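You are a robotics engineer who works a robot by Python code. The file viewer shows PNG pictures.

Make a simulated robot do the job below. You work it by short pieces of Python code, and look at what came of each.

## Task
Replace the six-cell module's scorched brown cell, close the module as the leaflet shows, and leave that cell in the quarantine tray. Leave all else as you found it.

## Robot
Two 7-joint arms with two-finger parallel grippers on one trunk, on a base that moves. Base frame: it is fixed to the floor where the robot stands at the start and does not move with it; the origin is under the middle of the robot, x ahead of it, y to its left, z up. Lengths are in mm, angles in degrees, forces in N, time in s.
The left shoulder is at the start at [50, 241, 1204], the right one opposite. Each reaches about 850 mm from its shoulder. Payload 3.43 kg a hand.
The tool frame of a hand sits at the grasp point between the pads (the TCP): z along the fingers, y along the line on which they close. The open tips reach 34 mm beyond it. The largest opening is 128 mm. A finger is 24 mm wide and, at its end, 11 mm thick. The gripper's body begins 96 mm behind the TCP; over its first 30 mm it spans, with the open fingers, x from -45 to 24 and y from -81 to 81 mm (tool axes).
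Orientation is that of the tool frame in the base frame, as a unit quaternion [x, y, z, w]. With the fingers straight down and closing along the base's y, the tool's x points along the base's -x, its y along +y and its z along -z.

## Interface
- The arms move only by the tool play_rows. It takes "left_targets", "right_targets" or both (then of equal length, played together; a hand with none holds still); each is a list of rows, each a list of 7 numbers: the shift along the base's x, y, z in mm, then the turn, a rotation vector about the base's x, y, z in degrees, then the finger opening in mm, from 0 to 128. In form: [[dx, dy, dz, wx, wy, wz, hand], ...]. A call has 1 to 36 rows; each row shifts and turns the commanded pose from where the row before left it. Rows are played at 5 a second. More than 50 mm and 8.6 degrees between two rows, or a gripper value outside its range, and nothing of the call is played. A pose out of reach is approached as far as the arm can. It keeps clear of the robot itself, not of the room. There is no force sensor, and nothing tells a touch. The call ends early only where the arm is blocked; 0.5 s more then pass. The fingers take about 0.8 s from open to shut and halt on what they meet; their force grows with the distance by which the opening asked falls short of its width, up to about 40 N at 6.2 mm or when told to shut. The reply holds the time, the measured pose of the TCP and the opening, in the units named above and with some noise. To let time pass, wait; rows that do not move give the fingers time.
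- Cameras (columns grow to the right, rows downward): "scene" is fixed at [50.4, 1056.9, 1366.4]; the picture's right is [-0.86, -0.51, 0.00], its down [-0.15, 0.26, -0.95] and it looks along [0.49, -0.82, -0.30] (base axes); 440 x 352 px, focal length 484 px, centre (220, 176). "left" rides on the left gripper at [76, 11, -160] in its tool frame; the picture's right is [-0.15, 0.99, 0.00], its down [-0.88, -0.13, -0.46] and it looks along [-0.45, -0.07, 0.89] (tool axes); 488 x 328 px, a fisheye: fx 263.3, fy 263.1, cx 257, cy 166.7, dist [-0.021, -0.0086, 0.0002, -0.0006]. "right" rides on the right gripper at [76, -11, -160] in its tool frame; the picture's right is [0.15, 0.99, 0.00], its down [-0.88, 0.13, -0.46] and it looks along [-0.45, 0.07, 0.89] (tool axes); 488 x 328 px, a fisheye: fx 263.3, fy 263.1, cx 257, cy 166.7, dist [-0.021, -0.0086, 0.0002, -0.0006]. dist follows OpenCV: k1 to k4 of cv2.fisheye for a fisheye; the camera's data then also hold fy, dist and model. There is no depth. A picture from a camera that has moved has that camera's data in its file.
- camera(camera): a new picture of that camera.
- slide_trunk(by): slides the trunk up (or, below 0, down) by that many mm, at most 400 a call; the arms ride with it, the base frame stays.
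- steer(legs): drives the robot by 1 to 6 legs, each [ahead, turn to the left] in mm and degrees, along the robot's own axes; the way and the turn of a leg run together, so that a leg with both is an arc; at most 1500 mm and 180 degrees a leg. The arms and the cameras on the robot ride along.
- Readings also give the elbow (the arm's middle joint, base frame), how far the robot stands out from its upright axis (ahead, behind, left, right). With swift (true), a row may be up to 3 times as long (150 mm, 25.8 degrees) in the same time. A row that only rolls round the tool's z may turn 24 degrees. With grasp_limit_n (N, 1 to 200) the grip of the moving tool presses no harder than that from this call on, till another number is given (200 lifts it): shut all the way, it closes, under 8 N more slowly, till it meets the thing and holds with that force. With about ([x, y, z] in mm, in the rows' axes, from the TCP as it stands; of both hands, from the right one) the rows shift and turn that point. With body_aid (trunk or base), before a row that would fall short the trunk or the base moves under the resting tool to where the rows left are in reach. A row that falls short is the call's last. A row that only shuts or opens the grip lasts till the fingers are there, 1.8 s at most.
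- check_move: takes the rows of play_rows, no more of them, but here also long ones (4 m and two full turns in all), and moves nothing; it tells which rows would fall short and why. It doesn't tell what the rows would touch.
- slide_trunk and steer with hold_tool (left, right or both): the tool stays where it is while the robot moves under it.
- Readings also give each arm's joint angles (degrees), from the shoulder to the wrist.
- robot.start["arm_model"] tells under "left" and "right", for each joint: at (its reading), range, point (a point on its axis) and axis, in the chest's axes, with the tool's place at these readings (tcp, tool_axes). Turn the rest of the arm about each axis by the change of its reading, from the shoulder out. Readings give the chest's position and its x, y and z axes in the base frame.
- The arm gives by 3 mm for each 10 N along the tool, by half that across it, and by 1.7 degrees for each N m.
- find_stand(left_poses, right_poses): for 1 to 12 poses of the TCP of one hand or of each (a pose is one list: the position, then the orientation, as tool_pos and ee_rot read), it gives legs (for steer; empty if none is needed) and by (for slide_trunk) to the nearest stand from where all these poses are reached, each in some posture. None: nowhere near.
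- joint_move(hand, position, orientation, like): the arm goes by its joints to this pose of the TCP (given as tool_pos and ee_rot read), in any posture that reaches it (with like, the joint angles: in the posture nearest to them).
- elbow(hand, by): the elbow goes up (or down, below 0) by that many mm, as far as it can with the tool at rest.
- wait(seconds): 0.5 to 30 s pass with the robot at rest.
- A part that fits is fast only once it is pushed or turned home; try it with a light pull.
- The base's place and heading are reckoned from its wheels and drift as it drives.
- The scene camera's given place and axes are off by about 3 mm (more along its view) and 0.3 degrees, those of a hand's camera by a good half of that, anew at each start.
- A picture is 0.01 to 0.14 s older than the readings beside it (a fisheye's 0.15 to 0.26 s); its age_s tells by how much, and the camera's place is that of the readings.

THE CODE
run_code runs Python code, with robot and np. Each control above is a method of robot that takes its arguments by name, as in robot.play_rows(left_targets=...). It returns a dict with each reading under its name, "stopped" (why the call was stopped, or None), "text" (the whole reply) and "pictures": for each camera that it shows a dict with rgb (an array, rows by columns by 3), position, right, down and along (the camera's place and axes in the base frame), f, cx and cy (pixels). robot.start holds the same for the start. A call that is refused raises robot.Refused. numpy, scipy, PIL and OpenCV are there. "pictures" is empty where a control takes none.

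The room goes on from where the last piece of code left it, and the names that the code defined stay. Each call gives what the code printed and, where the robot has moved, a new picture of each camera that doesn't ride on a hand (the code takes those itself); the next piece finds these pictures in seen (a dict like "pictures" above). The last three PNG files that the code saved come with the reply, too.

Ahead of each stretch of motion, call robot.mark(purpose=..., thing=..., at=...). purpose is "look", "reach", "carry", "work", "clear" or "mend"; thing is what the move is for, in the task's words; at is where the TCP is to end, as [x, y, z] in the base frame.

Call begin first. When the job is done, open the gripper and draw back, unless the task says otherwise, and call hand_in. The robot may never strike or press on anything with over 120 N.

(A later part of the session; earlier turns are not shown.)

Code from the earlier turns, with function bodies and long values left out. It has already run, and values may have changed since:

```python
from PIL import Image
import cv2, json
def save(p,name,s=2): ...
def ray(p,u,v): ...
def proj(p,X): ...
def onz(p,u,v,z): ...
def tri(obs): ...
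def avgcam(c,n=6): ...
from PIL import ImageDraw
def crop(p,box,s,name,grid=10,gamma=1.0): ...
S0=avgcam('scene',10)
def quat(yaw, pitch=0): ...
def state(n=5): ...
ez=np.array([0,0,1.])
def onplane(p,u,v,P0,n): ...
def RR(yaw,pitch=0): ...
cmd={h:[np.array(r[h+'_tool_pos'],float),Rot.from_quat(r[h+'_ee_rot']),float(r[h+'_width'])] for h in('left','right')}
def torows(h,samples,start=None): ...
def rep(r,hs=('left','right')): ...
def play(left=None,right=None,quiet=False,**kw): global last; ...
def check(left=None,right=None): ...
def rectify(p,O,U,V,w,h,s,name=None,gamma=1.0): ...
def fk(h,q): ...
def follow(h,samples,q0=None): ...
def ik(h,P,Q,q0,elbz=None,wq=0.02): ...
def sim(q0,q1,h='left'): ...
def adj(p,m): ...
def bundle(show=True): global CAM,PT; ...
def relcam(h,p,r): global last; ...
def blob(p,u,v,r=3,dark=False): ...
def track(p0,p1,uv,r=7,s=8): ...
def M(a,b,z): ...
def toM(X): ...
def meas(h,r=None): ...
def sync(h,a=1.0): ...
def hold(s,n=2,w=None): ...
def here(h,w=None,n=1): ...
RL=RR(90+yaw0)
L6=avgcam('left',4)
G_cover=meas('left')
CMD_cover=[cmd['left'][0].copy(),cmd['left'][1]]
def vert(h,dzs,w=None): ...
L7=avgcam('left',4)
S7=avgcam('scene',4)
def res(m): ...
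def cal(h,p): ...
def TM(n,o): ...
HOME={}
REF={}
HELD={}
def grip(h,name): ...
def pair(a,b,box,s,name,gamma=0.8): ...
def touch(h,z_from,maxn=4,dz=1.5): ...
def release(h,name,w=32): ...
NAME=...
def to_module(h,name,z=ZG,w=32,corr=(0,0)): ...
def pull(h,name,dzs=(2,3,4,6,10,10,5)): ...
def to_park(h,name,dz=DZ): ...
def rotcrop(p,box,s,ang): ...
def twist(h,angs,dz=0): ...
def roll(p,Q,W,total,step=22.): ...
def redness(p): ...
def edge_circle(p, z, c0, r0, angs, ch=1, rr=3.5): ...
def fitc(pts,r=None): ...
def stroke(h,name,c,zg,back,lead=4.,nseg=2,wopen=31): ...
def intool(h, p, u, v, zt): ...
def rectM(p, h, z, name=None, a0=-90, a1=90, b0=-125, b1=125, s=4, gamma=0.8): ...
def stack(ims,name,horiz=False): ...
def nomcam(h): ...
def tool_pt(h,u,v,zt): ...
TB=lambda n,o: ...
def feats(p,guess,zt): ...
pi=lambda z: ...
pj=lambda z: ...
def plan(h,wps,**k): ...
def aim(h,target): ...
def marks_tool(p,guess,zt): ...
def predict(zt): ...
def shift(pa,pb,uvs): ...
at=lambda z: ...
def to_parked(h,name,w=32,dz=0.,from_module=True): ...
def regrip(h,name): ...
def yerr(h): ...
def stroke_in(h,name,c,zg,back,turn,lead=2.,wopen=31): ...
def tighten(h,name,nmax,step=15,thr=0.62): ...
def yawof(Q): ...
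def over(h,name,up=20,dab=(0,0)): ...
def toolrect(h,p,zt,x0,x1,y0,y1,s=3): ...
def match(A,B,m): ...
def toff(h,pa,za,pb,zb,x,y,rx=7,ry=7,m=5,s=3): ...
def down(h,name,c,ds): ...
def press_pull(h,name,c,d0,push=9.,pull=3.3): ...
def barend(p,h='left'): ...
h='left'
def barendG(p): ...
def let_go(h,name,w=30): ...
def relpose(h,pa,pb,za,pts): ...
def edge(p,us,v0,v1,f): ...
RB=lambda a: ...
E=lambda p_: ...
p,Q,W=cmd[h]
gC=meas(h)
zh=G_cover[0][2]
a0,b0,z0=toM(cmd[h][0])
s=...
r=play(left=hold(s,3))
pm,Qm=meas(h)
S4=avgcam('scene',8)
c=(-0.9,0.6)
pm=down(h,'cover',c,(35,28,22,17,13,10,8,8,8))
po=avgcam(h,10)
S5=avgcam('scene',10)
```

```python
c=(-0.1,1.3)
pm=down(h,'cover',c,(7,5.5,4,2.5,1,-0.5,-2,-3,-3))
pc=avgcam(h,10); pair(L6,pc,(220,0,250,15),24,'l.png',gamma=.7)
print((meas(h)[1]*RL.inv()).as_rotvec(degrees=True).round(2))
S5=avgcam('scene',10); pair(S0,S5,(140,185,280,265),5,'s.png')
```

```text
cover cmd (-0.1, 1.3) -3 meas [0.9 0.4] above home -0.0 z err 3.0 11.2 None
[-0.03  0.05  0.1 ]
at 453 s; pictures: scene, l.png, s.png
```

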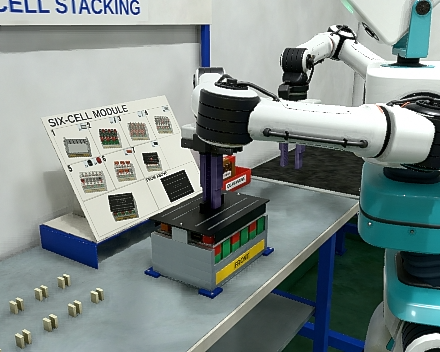

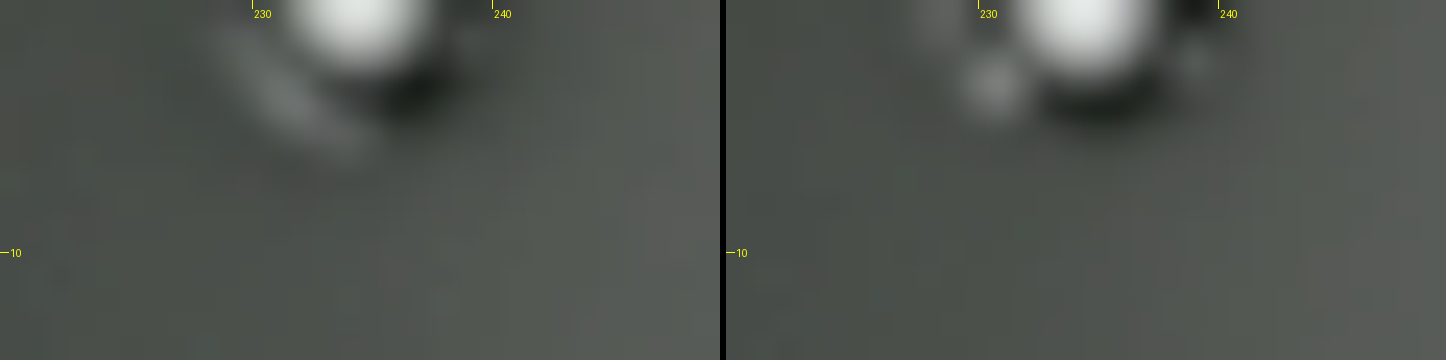

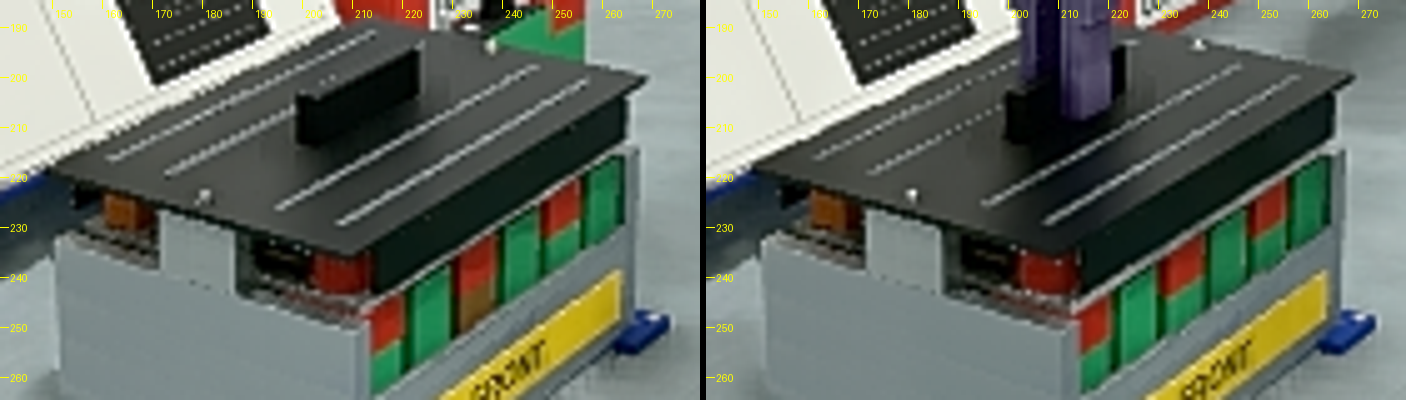

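```python
c=(0.0,1.2)
robot.mark(purpose='work',thing=NAME['cover'],at=G_cover[0].round().tolist())
pm=down(h,'cover',c,(-5.5,-8,-9.5,-9.5,-9.5)); d1=pm[2]-zh
pp=avgcam(h,8); Sp=avgcam('scene',10)
pm=down(h,'cover',c,(-6,-3,-0.5,d1+1,d1+2,d1+2,d1+2))
pq=avgcam(h,8); Sq=avgcam('scene',10)
LC=[(157,223),(143,222),(110,190),(100,160),(234,2)]
print(shift(pc,pp,LC),shift(pp,pq,LC))
pair(pp,pq,(60,0,260,240),3,'l.png',gamma=.7)
pair(Sp,Sq,(140,185,280,265),5,'s.png')
```

```text
cover cmd (0.0, 1.2) -9.5 meas [ 0.9 -0.2] above home -0.1 z err 9.4 11.2 None
cover cmd (0.0, 1.2) 1.8964525925532598 meas [1.5 0.5] above home 1.9 z err 0.0 11.2 None
[[-0.01, 0.01], [0.26, -0.09], [0.06, -0.37], [0.22, 0.14], [0.01, 0.11]] [[-0.09, 0.45], [-0.17, 0.29], [0.05, 0.05], [0.15, 0.28], [-0.17, 0.53]]
at 456 s; pictures: scene, l.png, s.png
```

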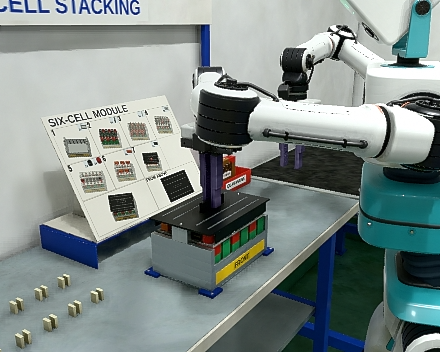

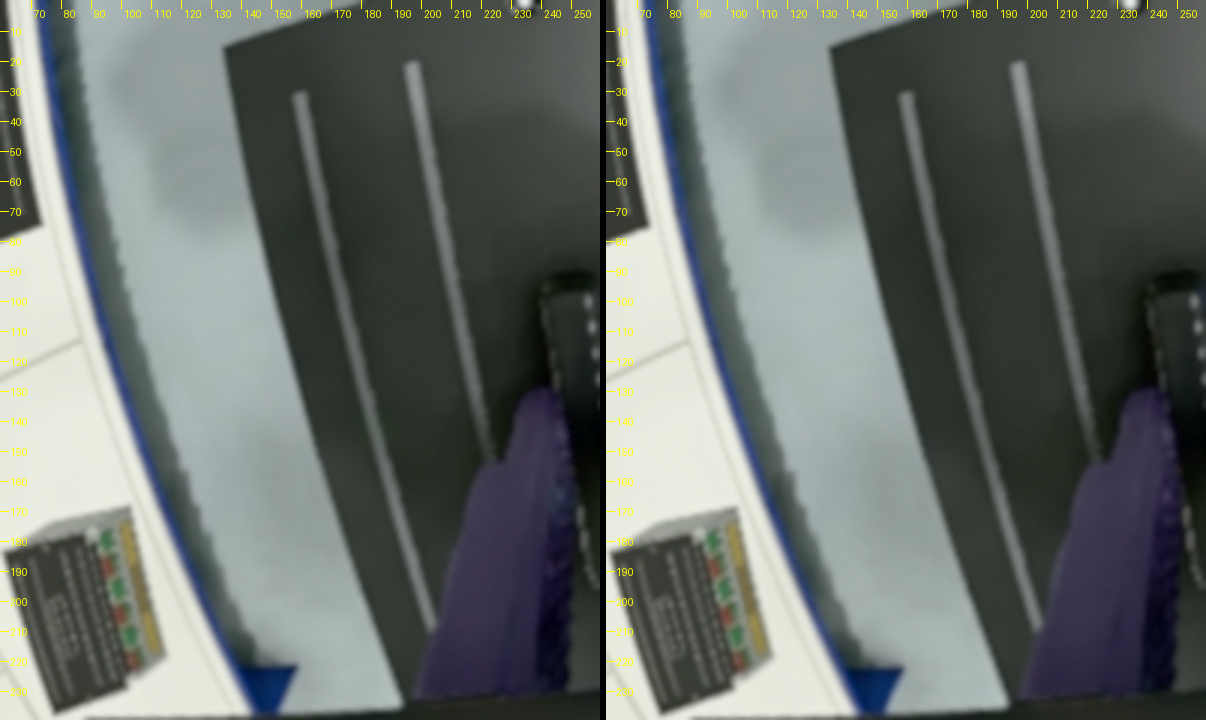

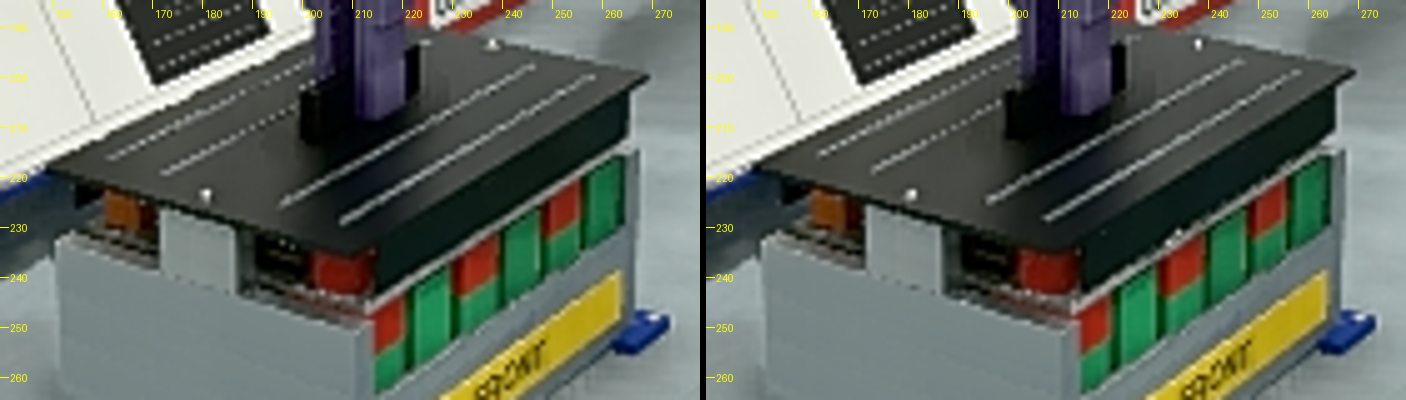

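```python
robot.mark(purpose='mend',thing=NAME['cover'],at=(G_cover[0]+ez*19).round().tolist())
c=(-0.1,1.3)
pm=down(h,'cover',c,(7,14,19,19))
robot.mark(purpose='work',thing=NAME['cover'],at=G_cover[0].round().tolist())
pm=down(h,'cover',c,(15,11,8,6,4,2.5,1,-0.3,-0.8,-0.8,-0.8))
p1=avgcam(h,12); S1_=avgcam('scene',16)
LC=[(157,223),(143,222),(102,169),(115,218),(62,184),(72,75),(88,114),(372,22),(370,195),(234,2)]
print(shift(pp,p1,LC)); 
LS=[(199,204),(222,195),(268,199),(150,218),(211,235),(195,226),(207,229),(258,200)]
print(shift(Sp,S1_,LS)); print(shift(Sp,Sq,LS)); print(shift(S0,Sp,LS))
```

```text
cover cmd (-0.1, 1.3) 19 meas [0.7 0.5] above home 18.5 z err -0.5 11.2 None
cover cmd (-0.1, 1.3) -0.8 meas [0.9 0.6] above home 0.0 z err 0.8 11.2 None
[[-0.34, -0.08], [-0.49, -0.19], [-0.33, -0.35], [-0.42, -0.26], [-0.38, -0.44], [-0.05, -0.26], [-0.18, -0.29], [-0.73, 0.5], [-0.47, 0.51], [-0.28, -0.32]]
[[-0.01, 0.05], [-0.01, -0.12], [0.03, -0.18], [0.09, 0.09], [0.22, -0.15], [0.05, -0.09], [0.09, -0.01], [0.01, -0.17]]
[[-0.38, -0.32], [0.06, -0.44], [0.03, -1.0], [0.11, -0.06], [0.06, -0.54], [-0.01, -0.59], [-0.14, -0.58], [0.02, -1.02]]
[[0.32, -0.66], [0.35, -0.27], [4.91, -4.93], [0.28, -0.34], [8.22, -5.33], [0.45, -0.66], [1.02, -0.89], [0.91, -3.07]]
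at 459 s; pictures: scene
```

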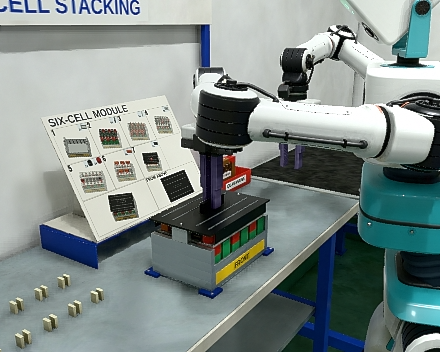

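```python
pm=down(h,'cover',c,(-4,-8,-11,-13.5,-13.5,-13.5)); d1=pm[2]-zh
pp=avgcam(h,12); Sp=avgcam('scene',16)
pm=down(h,'cover',c,(-9,-5,-2,-0.3,0.6,1.3,1.3,1.3))
pq=avgcam(h,12); Sq=avgcam('scene',16)
print(shift(p1,pp,LC)); print(shift(pp,pq,LC)); print(shift(S1_,Sp,LS)); print(shift(Sp,Sq,LS))
tr=lambda a,b,uv,r=3:np.round(np.subtract(cv2.calcOpticalFlowPyrLK(cv2.cvtColor(a['rgb'],cv2.COLOR_RGB2GRAY),cv2.cvtColor(b['rgb'],cv2.COLOR_RGB2GRAY),np.array([uv],np.float32).reshape(-1,1,2),None,winSize=(2*r+1,2*r+1),maxLevel=0)[0].ravel(),uv),2).tolist()
for nm,uv in [('pin',(180,223)),('post',(172,228)),('post2',(186,241)),('FRONT',(240,263)),('label corner',(216,283)),('bracket',(212,293)),('cover corner',(152,218)),('cover corner2',(266,200)),('cover corner3',(211,234)),('handle',(200,212))]:
    print(nm,tr(S0,Sp,uv))
```

```text
cover cmd (-0.1, 1.3) -13.5 meas [1.2 1.1] above home -0.9 z err 12.6 11.2 None
cover cmd (-0.1, 1.3) 1.3 meas [0.9 0.2] above home -0.9 z err -2.2 11.2 None
[[0.25, 0.21], [0.31, 0.69], [0.0, 0.45], [0.16, 0.5], [-0.14, 0.6], [-0.37, 0.18], [-0.21, 0.28], [1.08, -0.66], [0.64, -0.49], [0.25, -0.36]]
[[-0.24, 0.27], [0.22, 0.24], [-0.04, 0.24], [-0.21, 0.01], [0.04, 0.17], [-0.16, 0.01], [0.03, 0.0], [0.06, -0.05], [0.06, 0.11], [0.02, 0.1]]
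[[-0.54, 0.71], [-0.09, 0.37], [-0.15, 0.61], [-0.06, 0.2], [-0.15, 0.39], [-0.11, 0.44], [-0.38, 0.55], [-0.4, 0.61]]
[[-0.08, 0.11], [0.0, 0.01], [-0.02, -0.04], [0.01, -0.01], [0.0, -0.01], [0.02, -0.02], [0.03, 0.01], [0.0, -0.04]]
pin [0.28, 0.06]
post [0.09, 0.07]
post2 [0.19, -0.14]
FRONT [-0.03, 0.18]
label corner [0.71, -1.98]
bracket [-0.06, -0.26]
cover corner [0.12, 0.1]
cover corner2 [3.71, -2.65]
cover corner3 [-1.02, -5.48]
handle [0.07, 0.49]
at 462 s; pictures: scene
```

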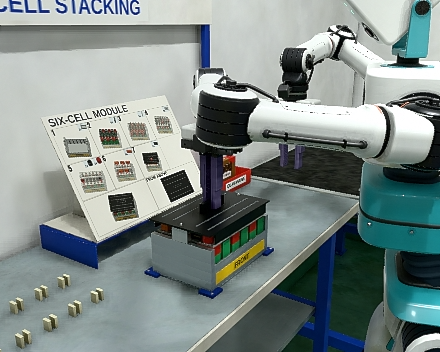

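```python
before=['S14','S16','S17','S18','S19','S20','S21','S22','S23']; after=['S41','S49','S51','S52','S53','S54','S','S2','S3']
ims=[]
for n in before+after:
    im=crop(globals()[n],(145,190,275,270),2,'_t.jpg',grid=0); ImageDraw.Draw(im).text((5,5),n,fill='yellow'); ims.append(im)
W=Image.new('RGB',(260*5,160*4))
for i,im in enumerate(ims): W.paste(im,((i%5)*260,(i//5)*160))
W.save('s.png')
pair(S7,S4,(195,200,275,270),9,'s2.png')
```

```text
at 462 s; pictures: s.png, s2.png
```

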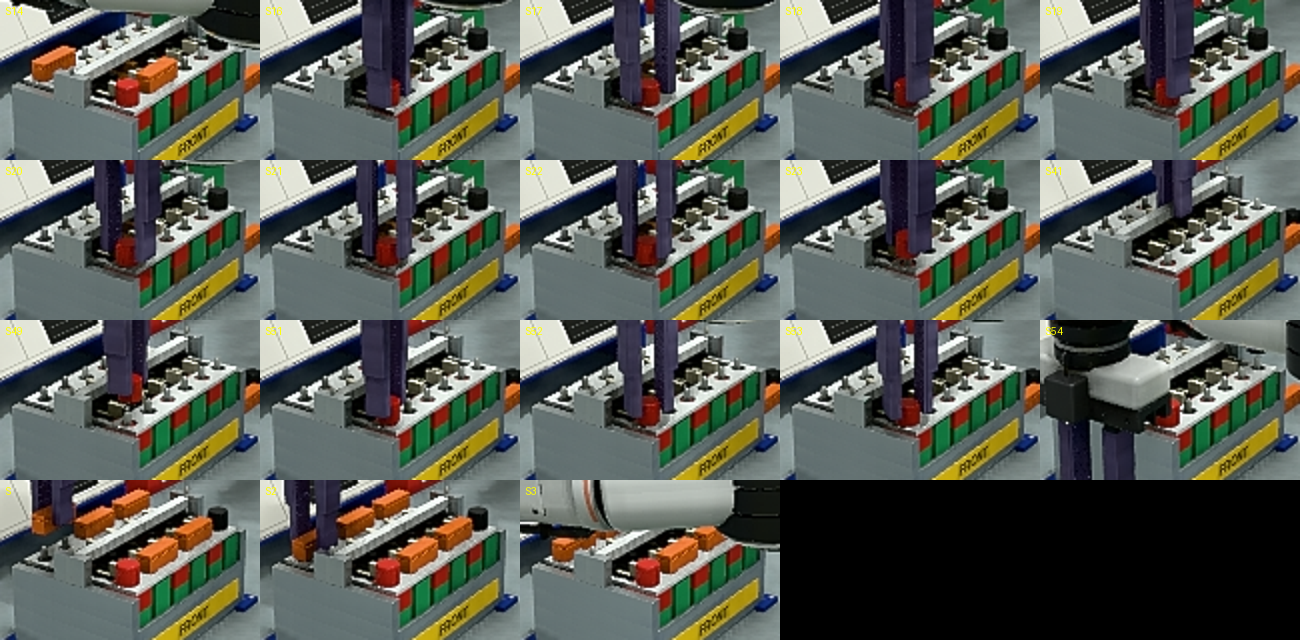

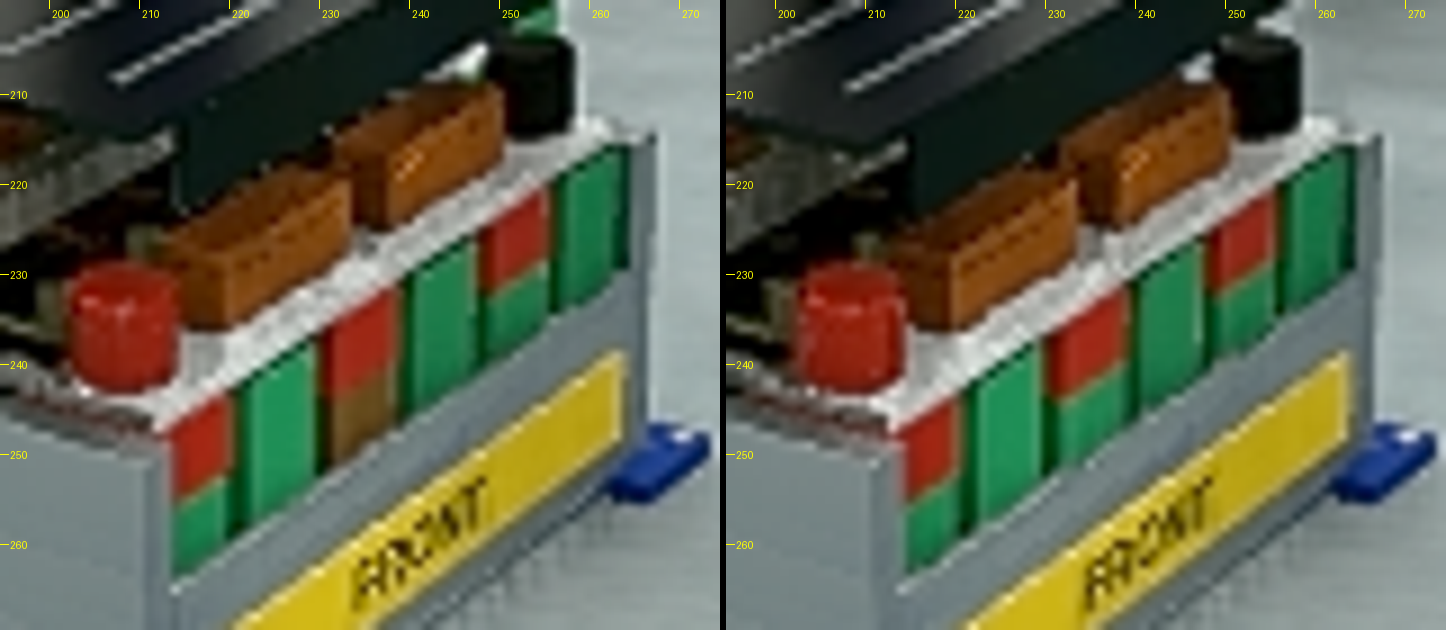

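```python
from scipy.ndimage import map_coordinates, gaussian_filter1d
def line_off(p,A,B,f,half=2.6,sign=1):
    """subpixel offset (in v) of the edge running near A-B"""
    g=f(p['rgb'].astype(float)); t=np.linspace(0,1,60); d=np.arange(-half,half+.01,.1)
    U=A[0]+(B[0]-A[0])*t; V=A[1]+(B[1]-A[1])*t
    prof=np.array([map_coordinates(g,[V+x,U],order=3).mean() for x in d])
    dp=np.clip(sign*np.gradient(prof),0,None); dp=np.clip(dp-0.3*dp.max(),0,None)
    return round(float((dp*d).sum()/dp.sum()),2)
B_=lambda a:a[...,2]; Gy=lambda a:a.mean(2); Y_=lambda a:a[...,0]-a[...,2]; RG=lambda a:(a[...,0]-a[...,1])/(a.sum(2)+1)
feats={'carrier front L':((222,240.2),(229,236.3),B_,-1),'carrier front R':((240,229.5),(262,215.7),B_,-1),
 'label top':((228,265.5),(260,241.5),Y_,1),'red band c1':((214,255),(219,252),RG,-1),'red band c3':((232,244),(238,240),RG,-1),'red band c5':((249,232),(254,229),RG,-1),
 'bar top front':((186,227.5),(196,222),Gy,-1),'bar top R':((222,207.5),(232,202),Gy,-1),'carrier back':((156,228.5),(160,226.5),Gy,1)}
print(list(feats))
for n in ['S7']+before+after+['S4']:
    print(n,[line_off(globals()[n],A,B,f,sign=sg) for A,B,f,sg in feats.values()])
```

```text
['carrier front L', 'carrier front R', 'label top', 'red band c1', 'red band c3', 'red band c5', 'bar top front', 'bar top R', 'carrier back']
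S7 [0.62, -0.13, -1.21, 0.55, -0.22, 0.23, -0.96, -0.04, 0.32]
S14 [0.6, -0.41, -1.21, 0.52, -0.26, 0.21, -0.44, -0.1, 0.32]
S16 [0.51, -0.52, -1.22, 0.5, -0.21, 0.26, -0.42, -0.0, 0.3]
S17 [0.56, -0.39, -1.22, 0.48, -0.22, 0.21, -0.23, -0.07, 0.3]
S18 [0.6, -0.45, -1.21, 0.51, -0.23, 0.19, -0.56, 0.01, 0.38]
S19 [0.71, -0.39, -1.15, 0.73, -0.3, 0.26, -0.44, 0.04, 0.41]
S20 [0.73, -0.42, -1.15, 0.71, -0.38, 0.28, -0.4, 0.06, 0.32]
S21 [0.75, -0.39, -1.14, 0.74, -0.29, 0.27, -0.4, 0.01, 0.3]
S22 [0.75, -0.42, -1.14, 0.72, -0.31, 0.28, -0.41, 0.02, 0.3]
S23 [0.76, -0.46, -1.14, 0.68, -0.37, 0.26, -0.43, -0.03, 0.34]
S41 [0.39, -0.96, -1.15, 0.68, 0.12, 0.27, -0.44, -0.12, 0.36]
S49 [0.77, -0.41, -1.16, 0.68, 0.12, 0.25, -0.23, 0.28, 0.63]
S51 [0.86, -0.39, -1.15, 0.69, 0.12, 0.26, -0.24, 0.27, 0.63]
S52 [0.85, -0.48, -1.16, 0.65, 0.14, 0.3, -0.25, 0.27, 0.61]
S53 [0.97, -0.36, -1.16, 0.64, 0.1, 0.25, -0.22, 0.26, 0.61]
S54 [0.66, -0.09, -1.15, 0.73, 0.1, 0.25, -1.66, 0.17, -2.26]
S [0.98, 0.27, -1.12, 0.71, 0.14, 0.29, -0.08, 0.3, 0.74]
S2 [0.99, 0.27, -1.13, 0.74, 0.12, 0.28, -0.08, 0.3, 0.73]
S3 [0.99, 0.47, -1.12, 0.71, 0.11, 0.29, -0.05, -0.32, 0.75]
S4 [0.98, 0.24, -1.13, 0.72, 0.1, 0.26, -1.24, 1.24, 0.75]
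at 462 s; pictures: none, as the robot has not moved
```

```python
h='left'; Q=cmd[h][1]; p1=M(*c,zh-1.4)
goal=M(-70,250,1120)
robot.mark(purpose='clear',thing=NAME['cover'],at=goal.round().tolist())
s=[(p1,Q,0),(p1,Q,34),(p1,Q,34),(p1,Q,34),(p1+ez*8,Q,34)]+plan(h,[(p1+ez*45,None,34),(M(-20,70,1105),),(goal,)],step=40,rstep=8,start=(p1+ez*8,Q,34))
check(left=s)
r=play(left=hold(s,1))
SF=avgcam('scene',12); LF=avgcam('left',4); RF=avgcam('right',4)
pair(S0,SF,(120,150,300,310),4,'s.png')
crop(LF,(0,0,488,328),2,'l.png',grid=0,gamma=.8)
pair(S0,SF,(0,0,440,352),2,'s2.png')
```

```text
every row is in reach
left pos [523.1, 461.5, 1121.7] err [-0.9 -1.5  1.7] rot err [ 0.1  0.1 -0.1] w 34.3 j [106, 59, -84, 94, -80, 109, -70]
t 466.1 stopped None chest z 1203.1
at 466 s; pictures: scene, s.png, l.png, s2.png
```

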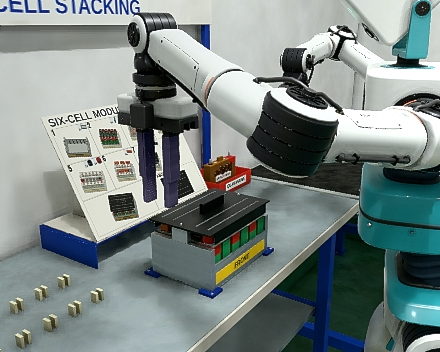

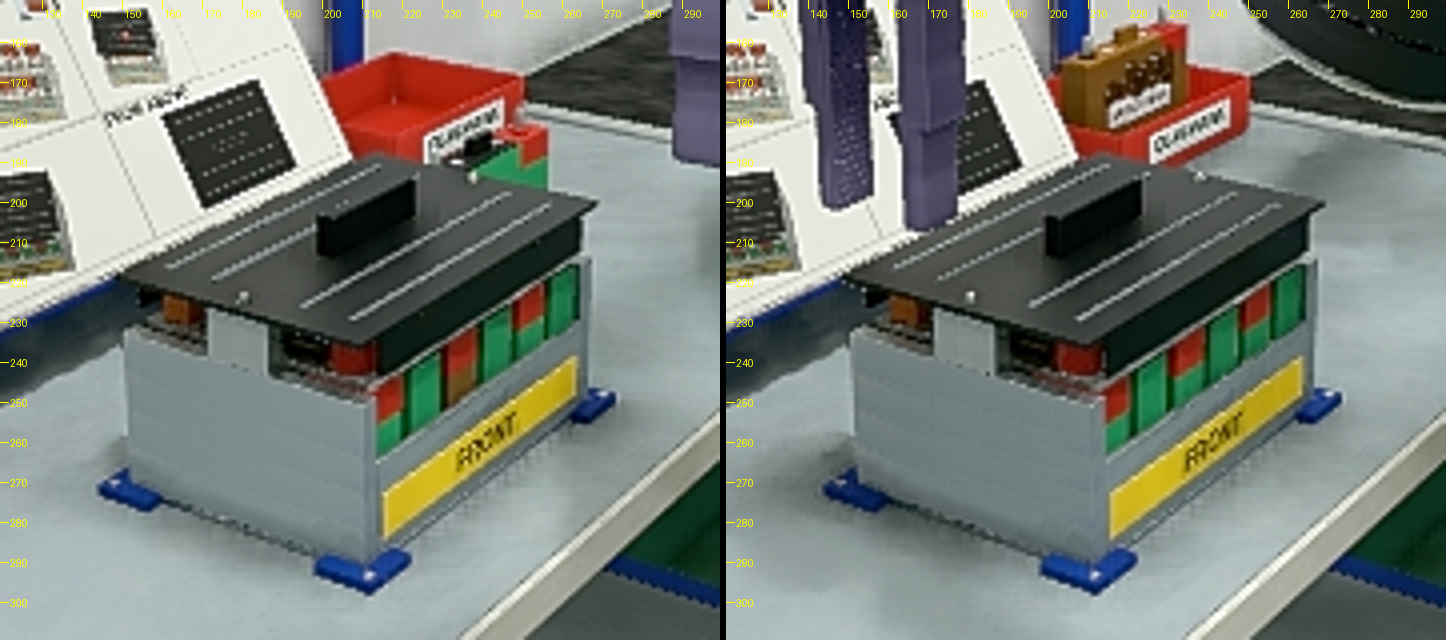

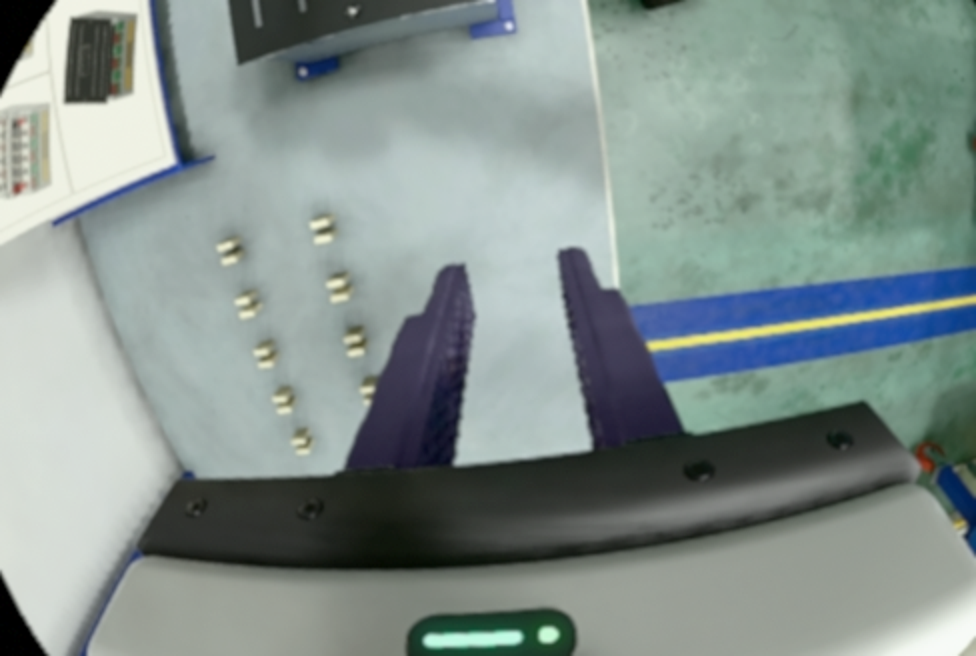

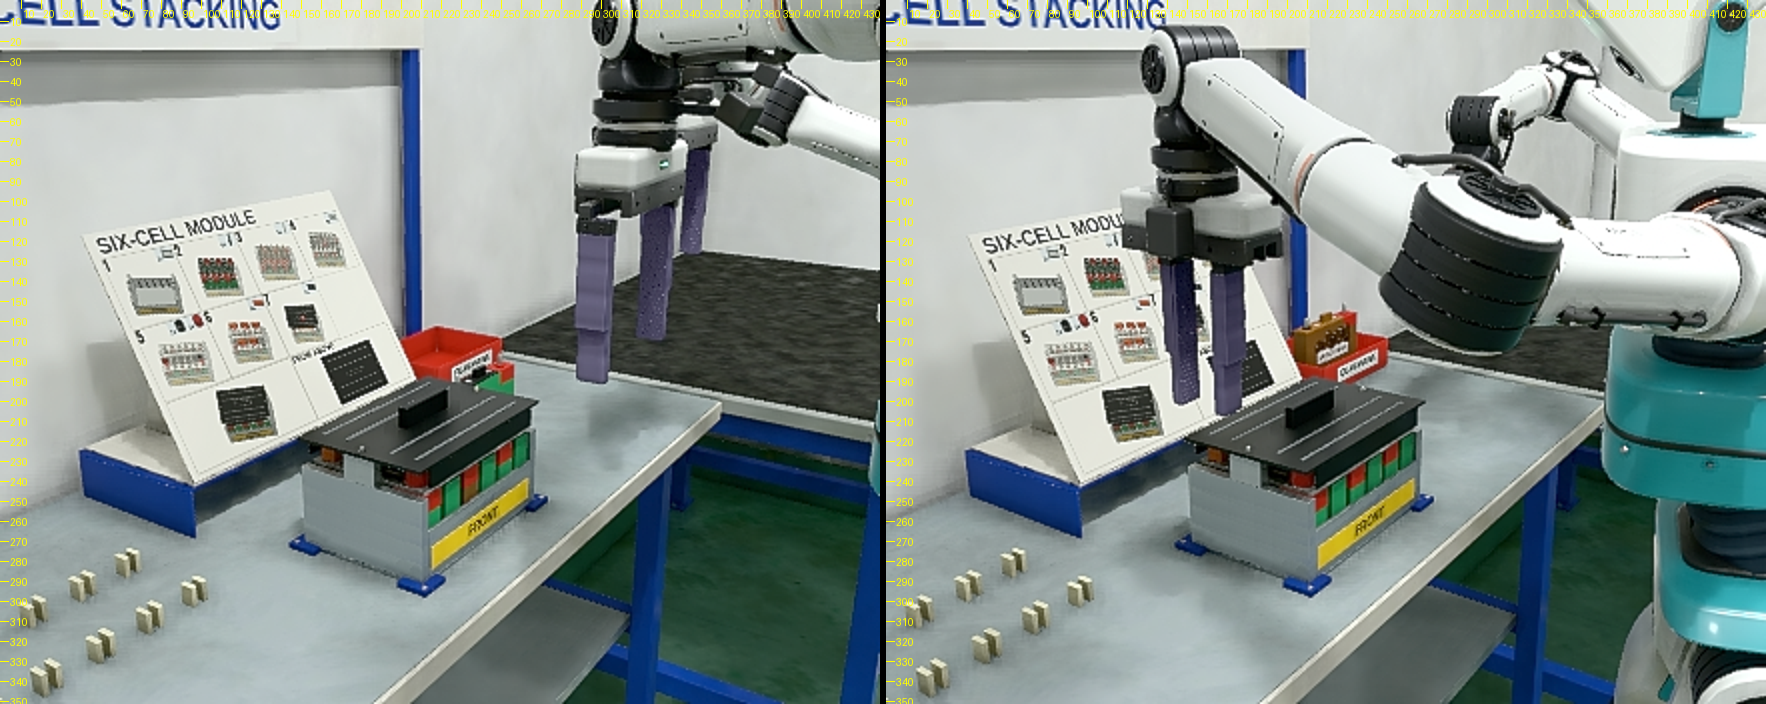

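Request:
hand_in()

```text
Handed in.
```

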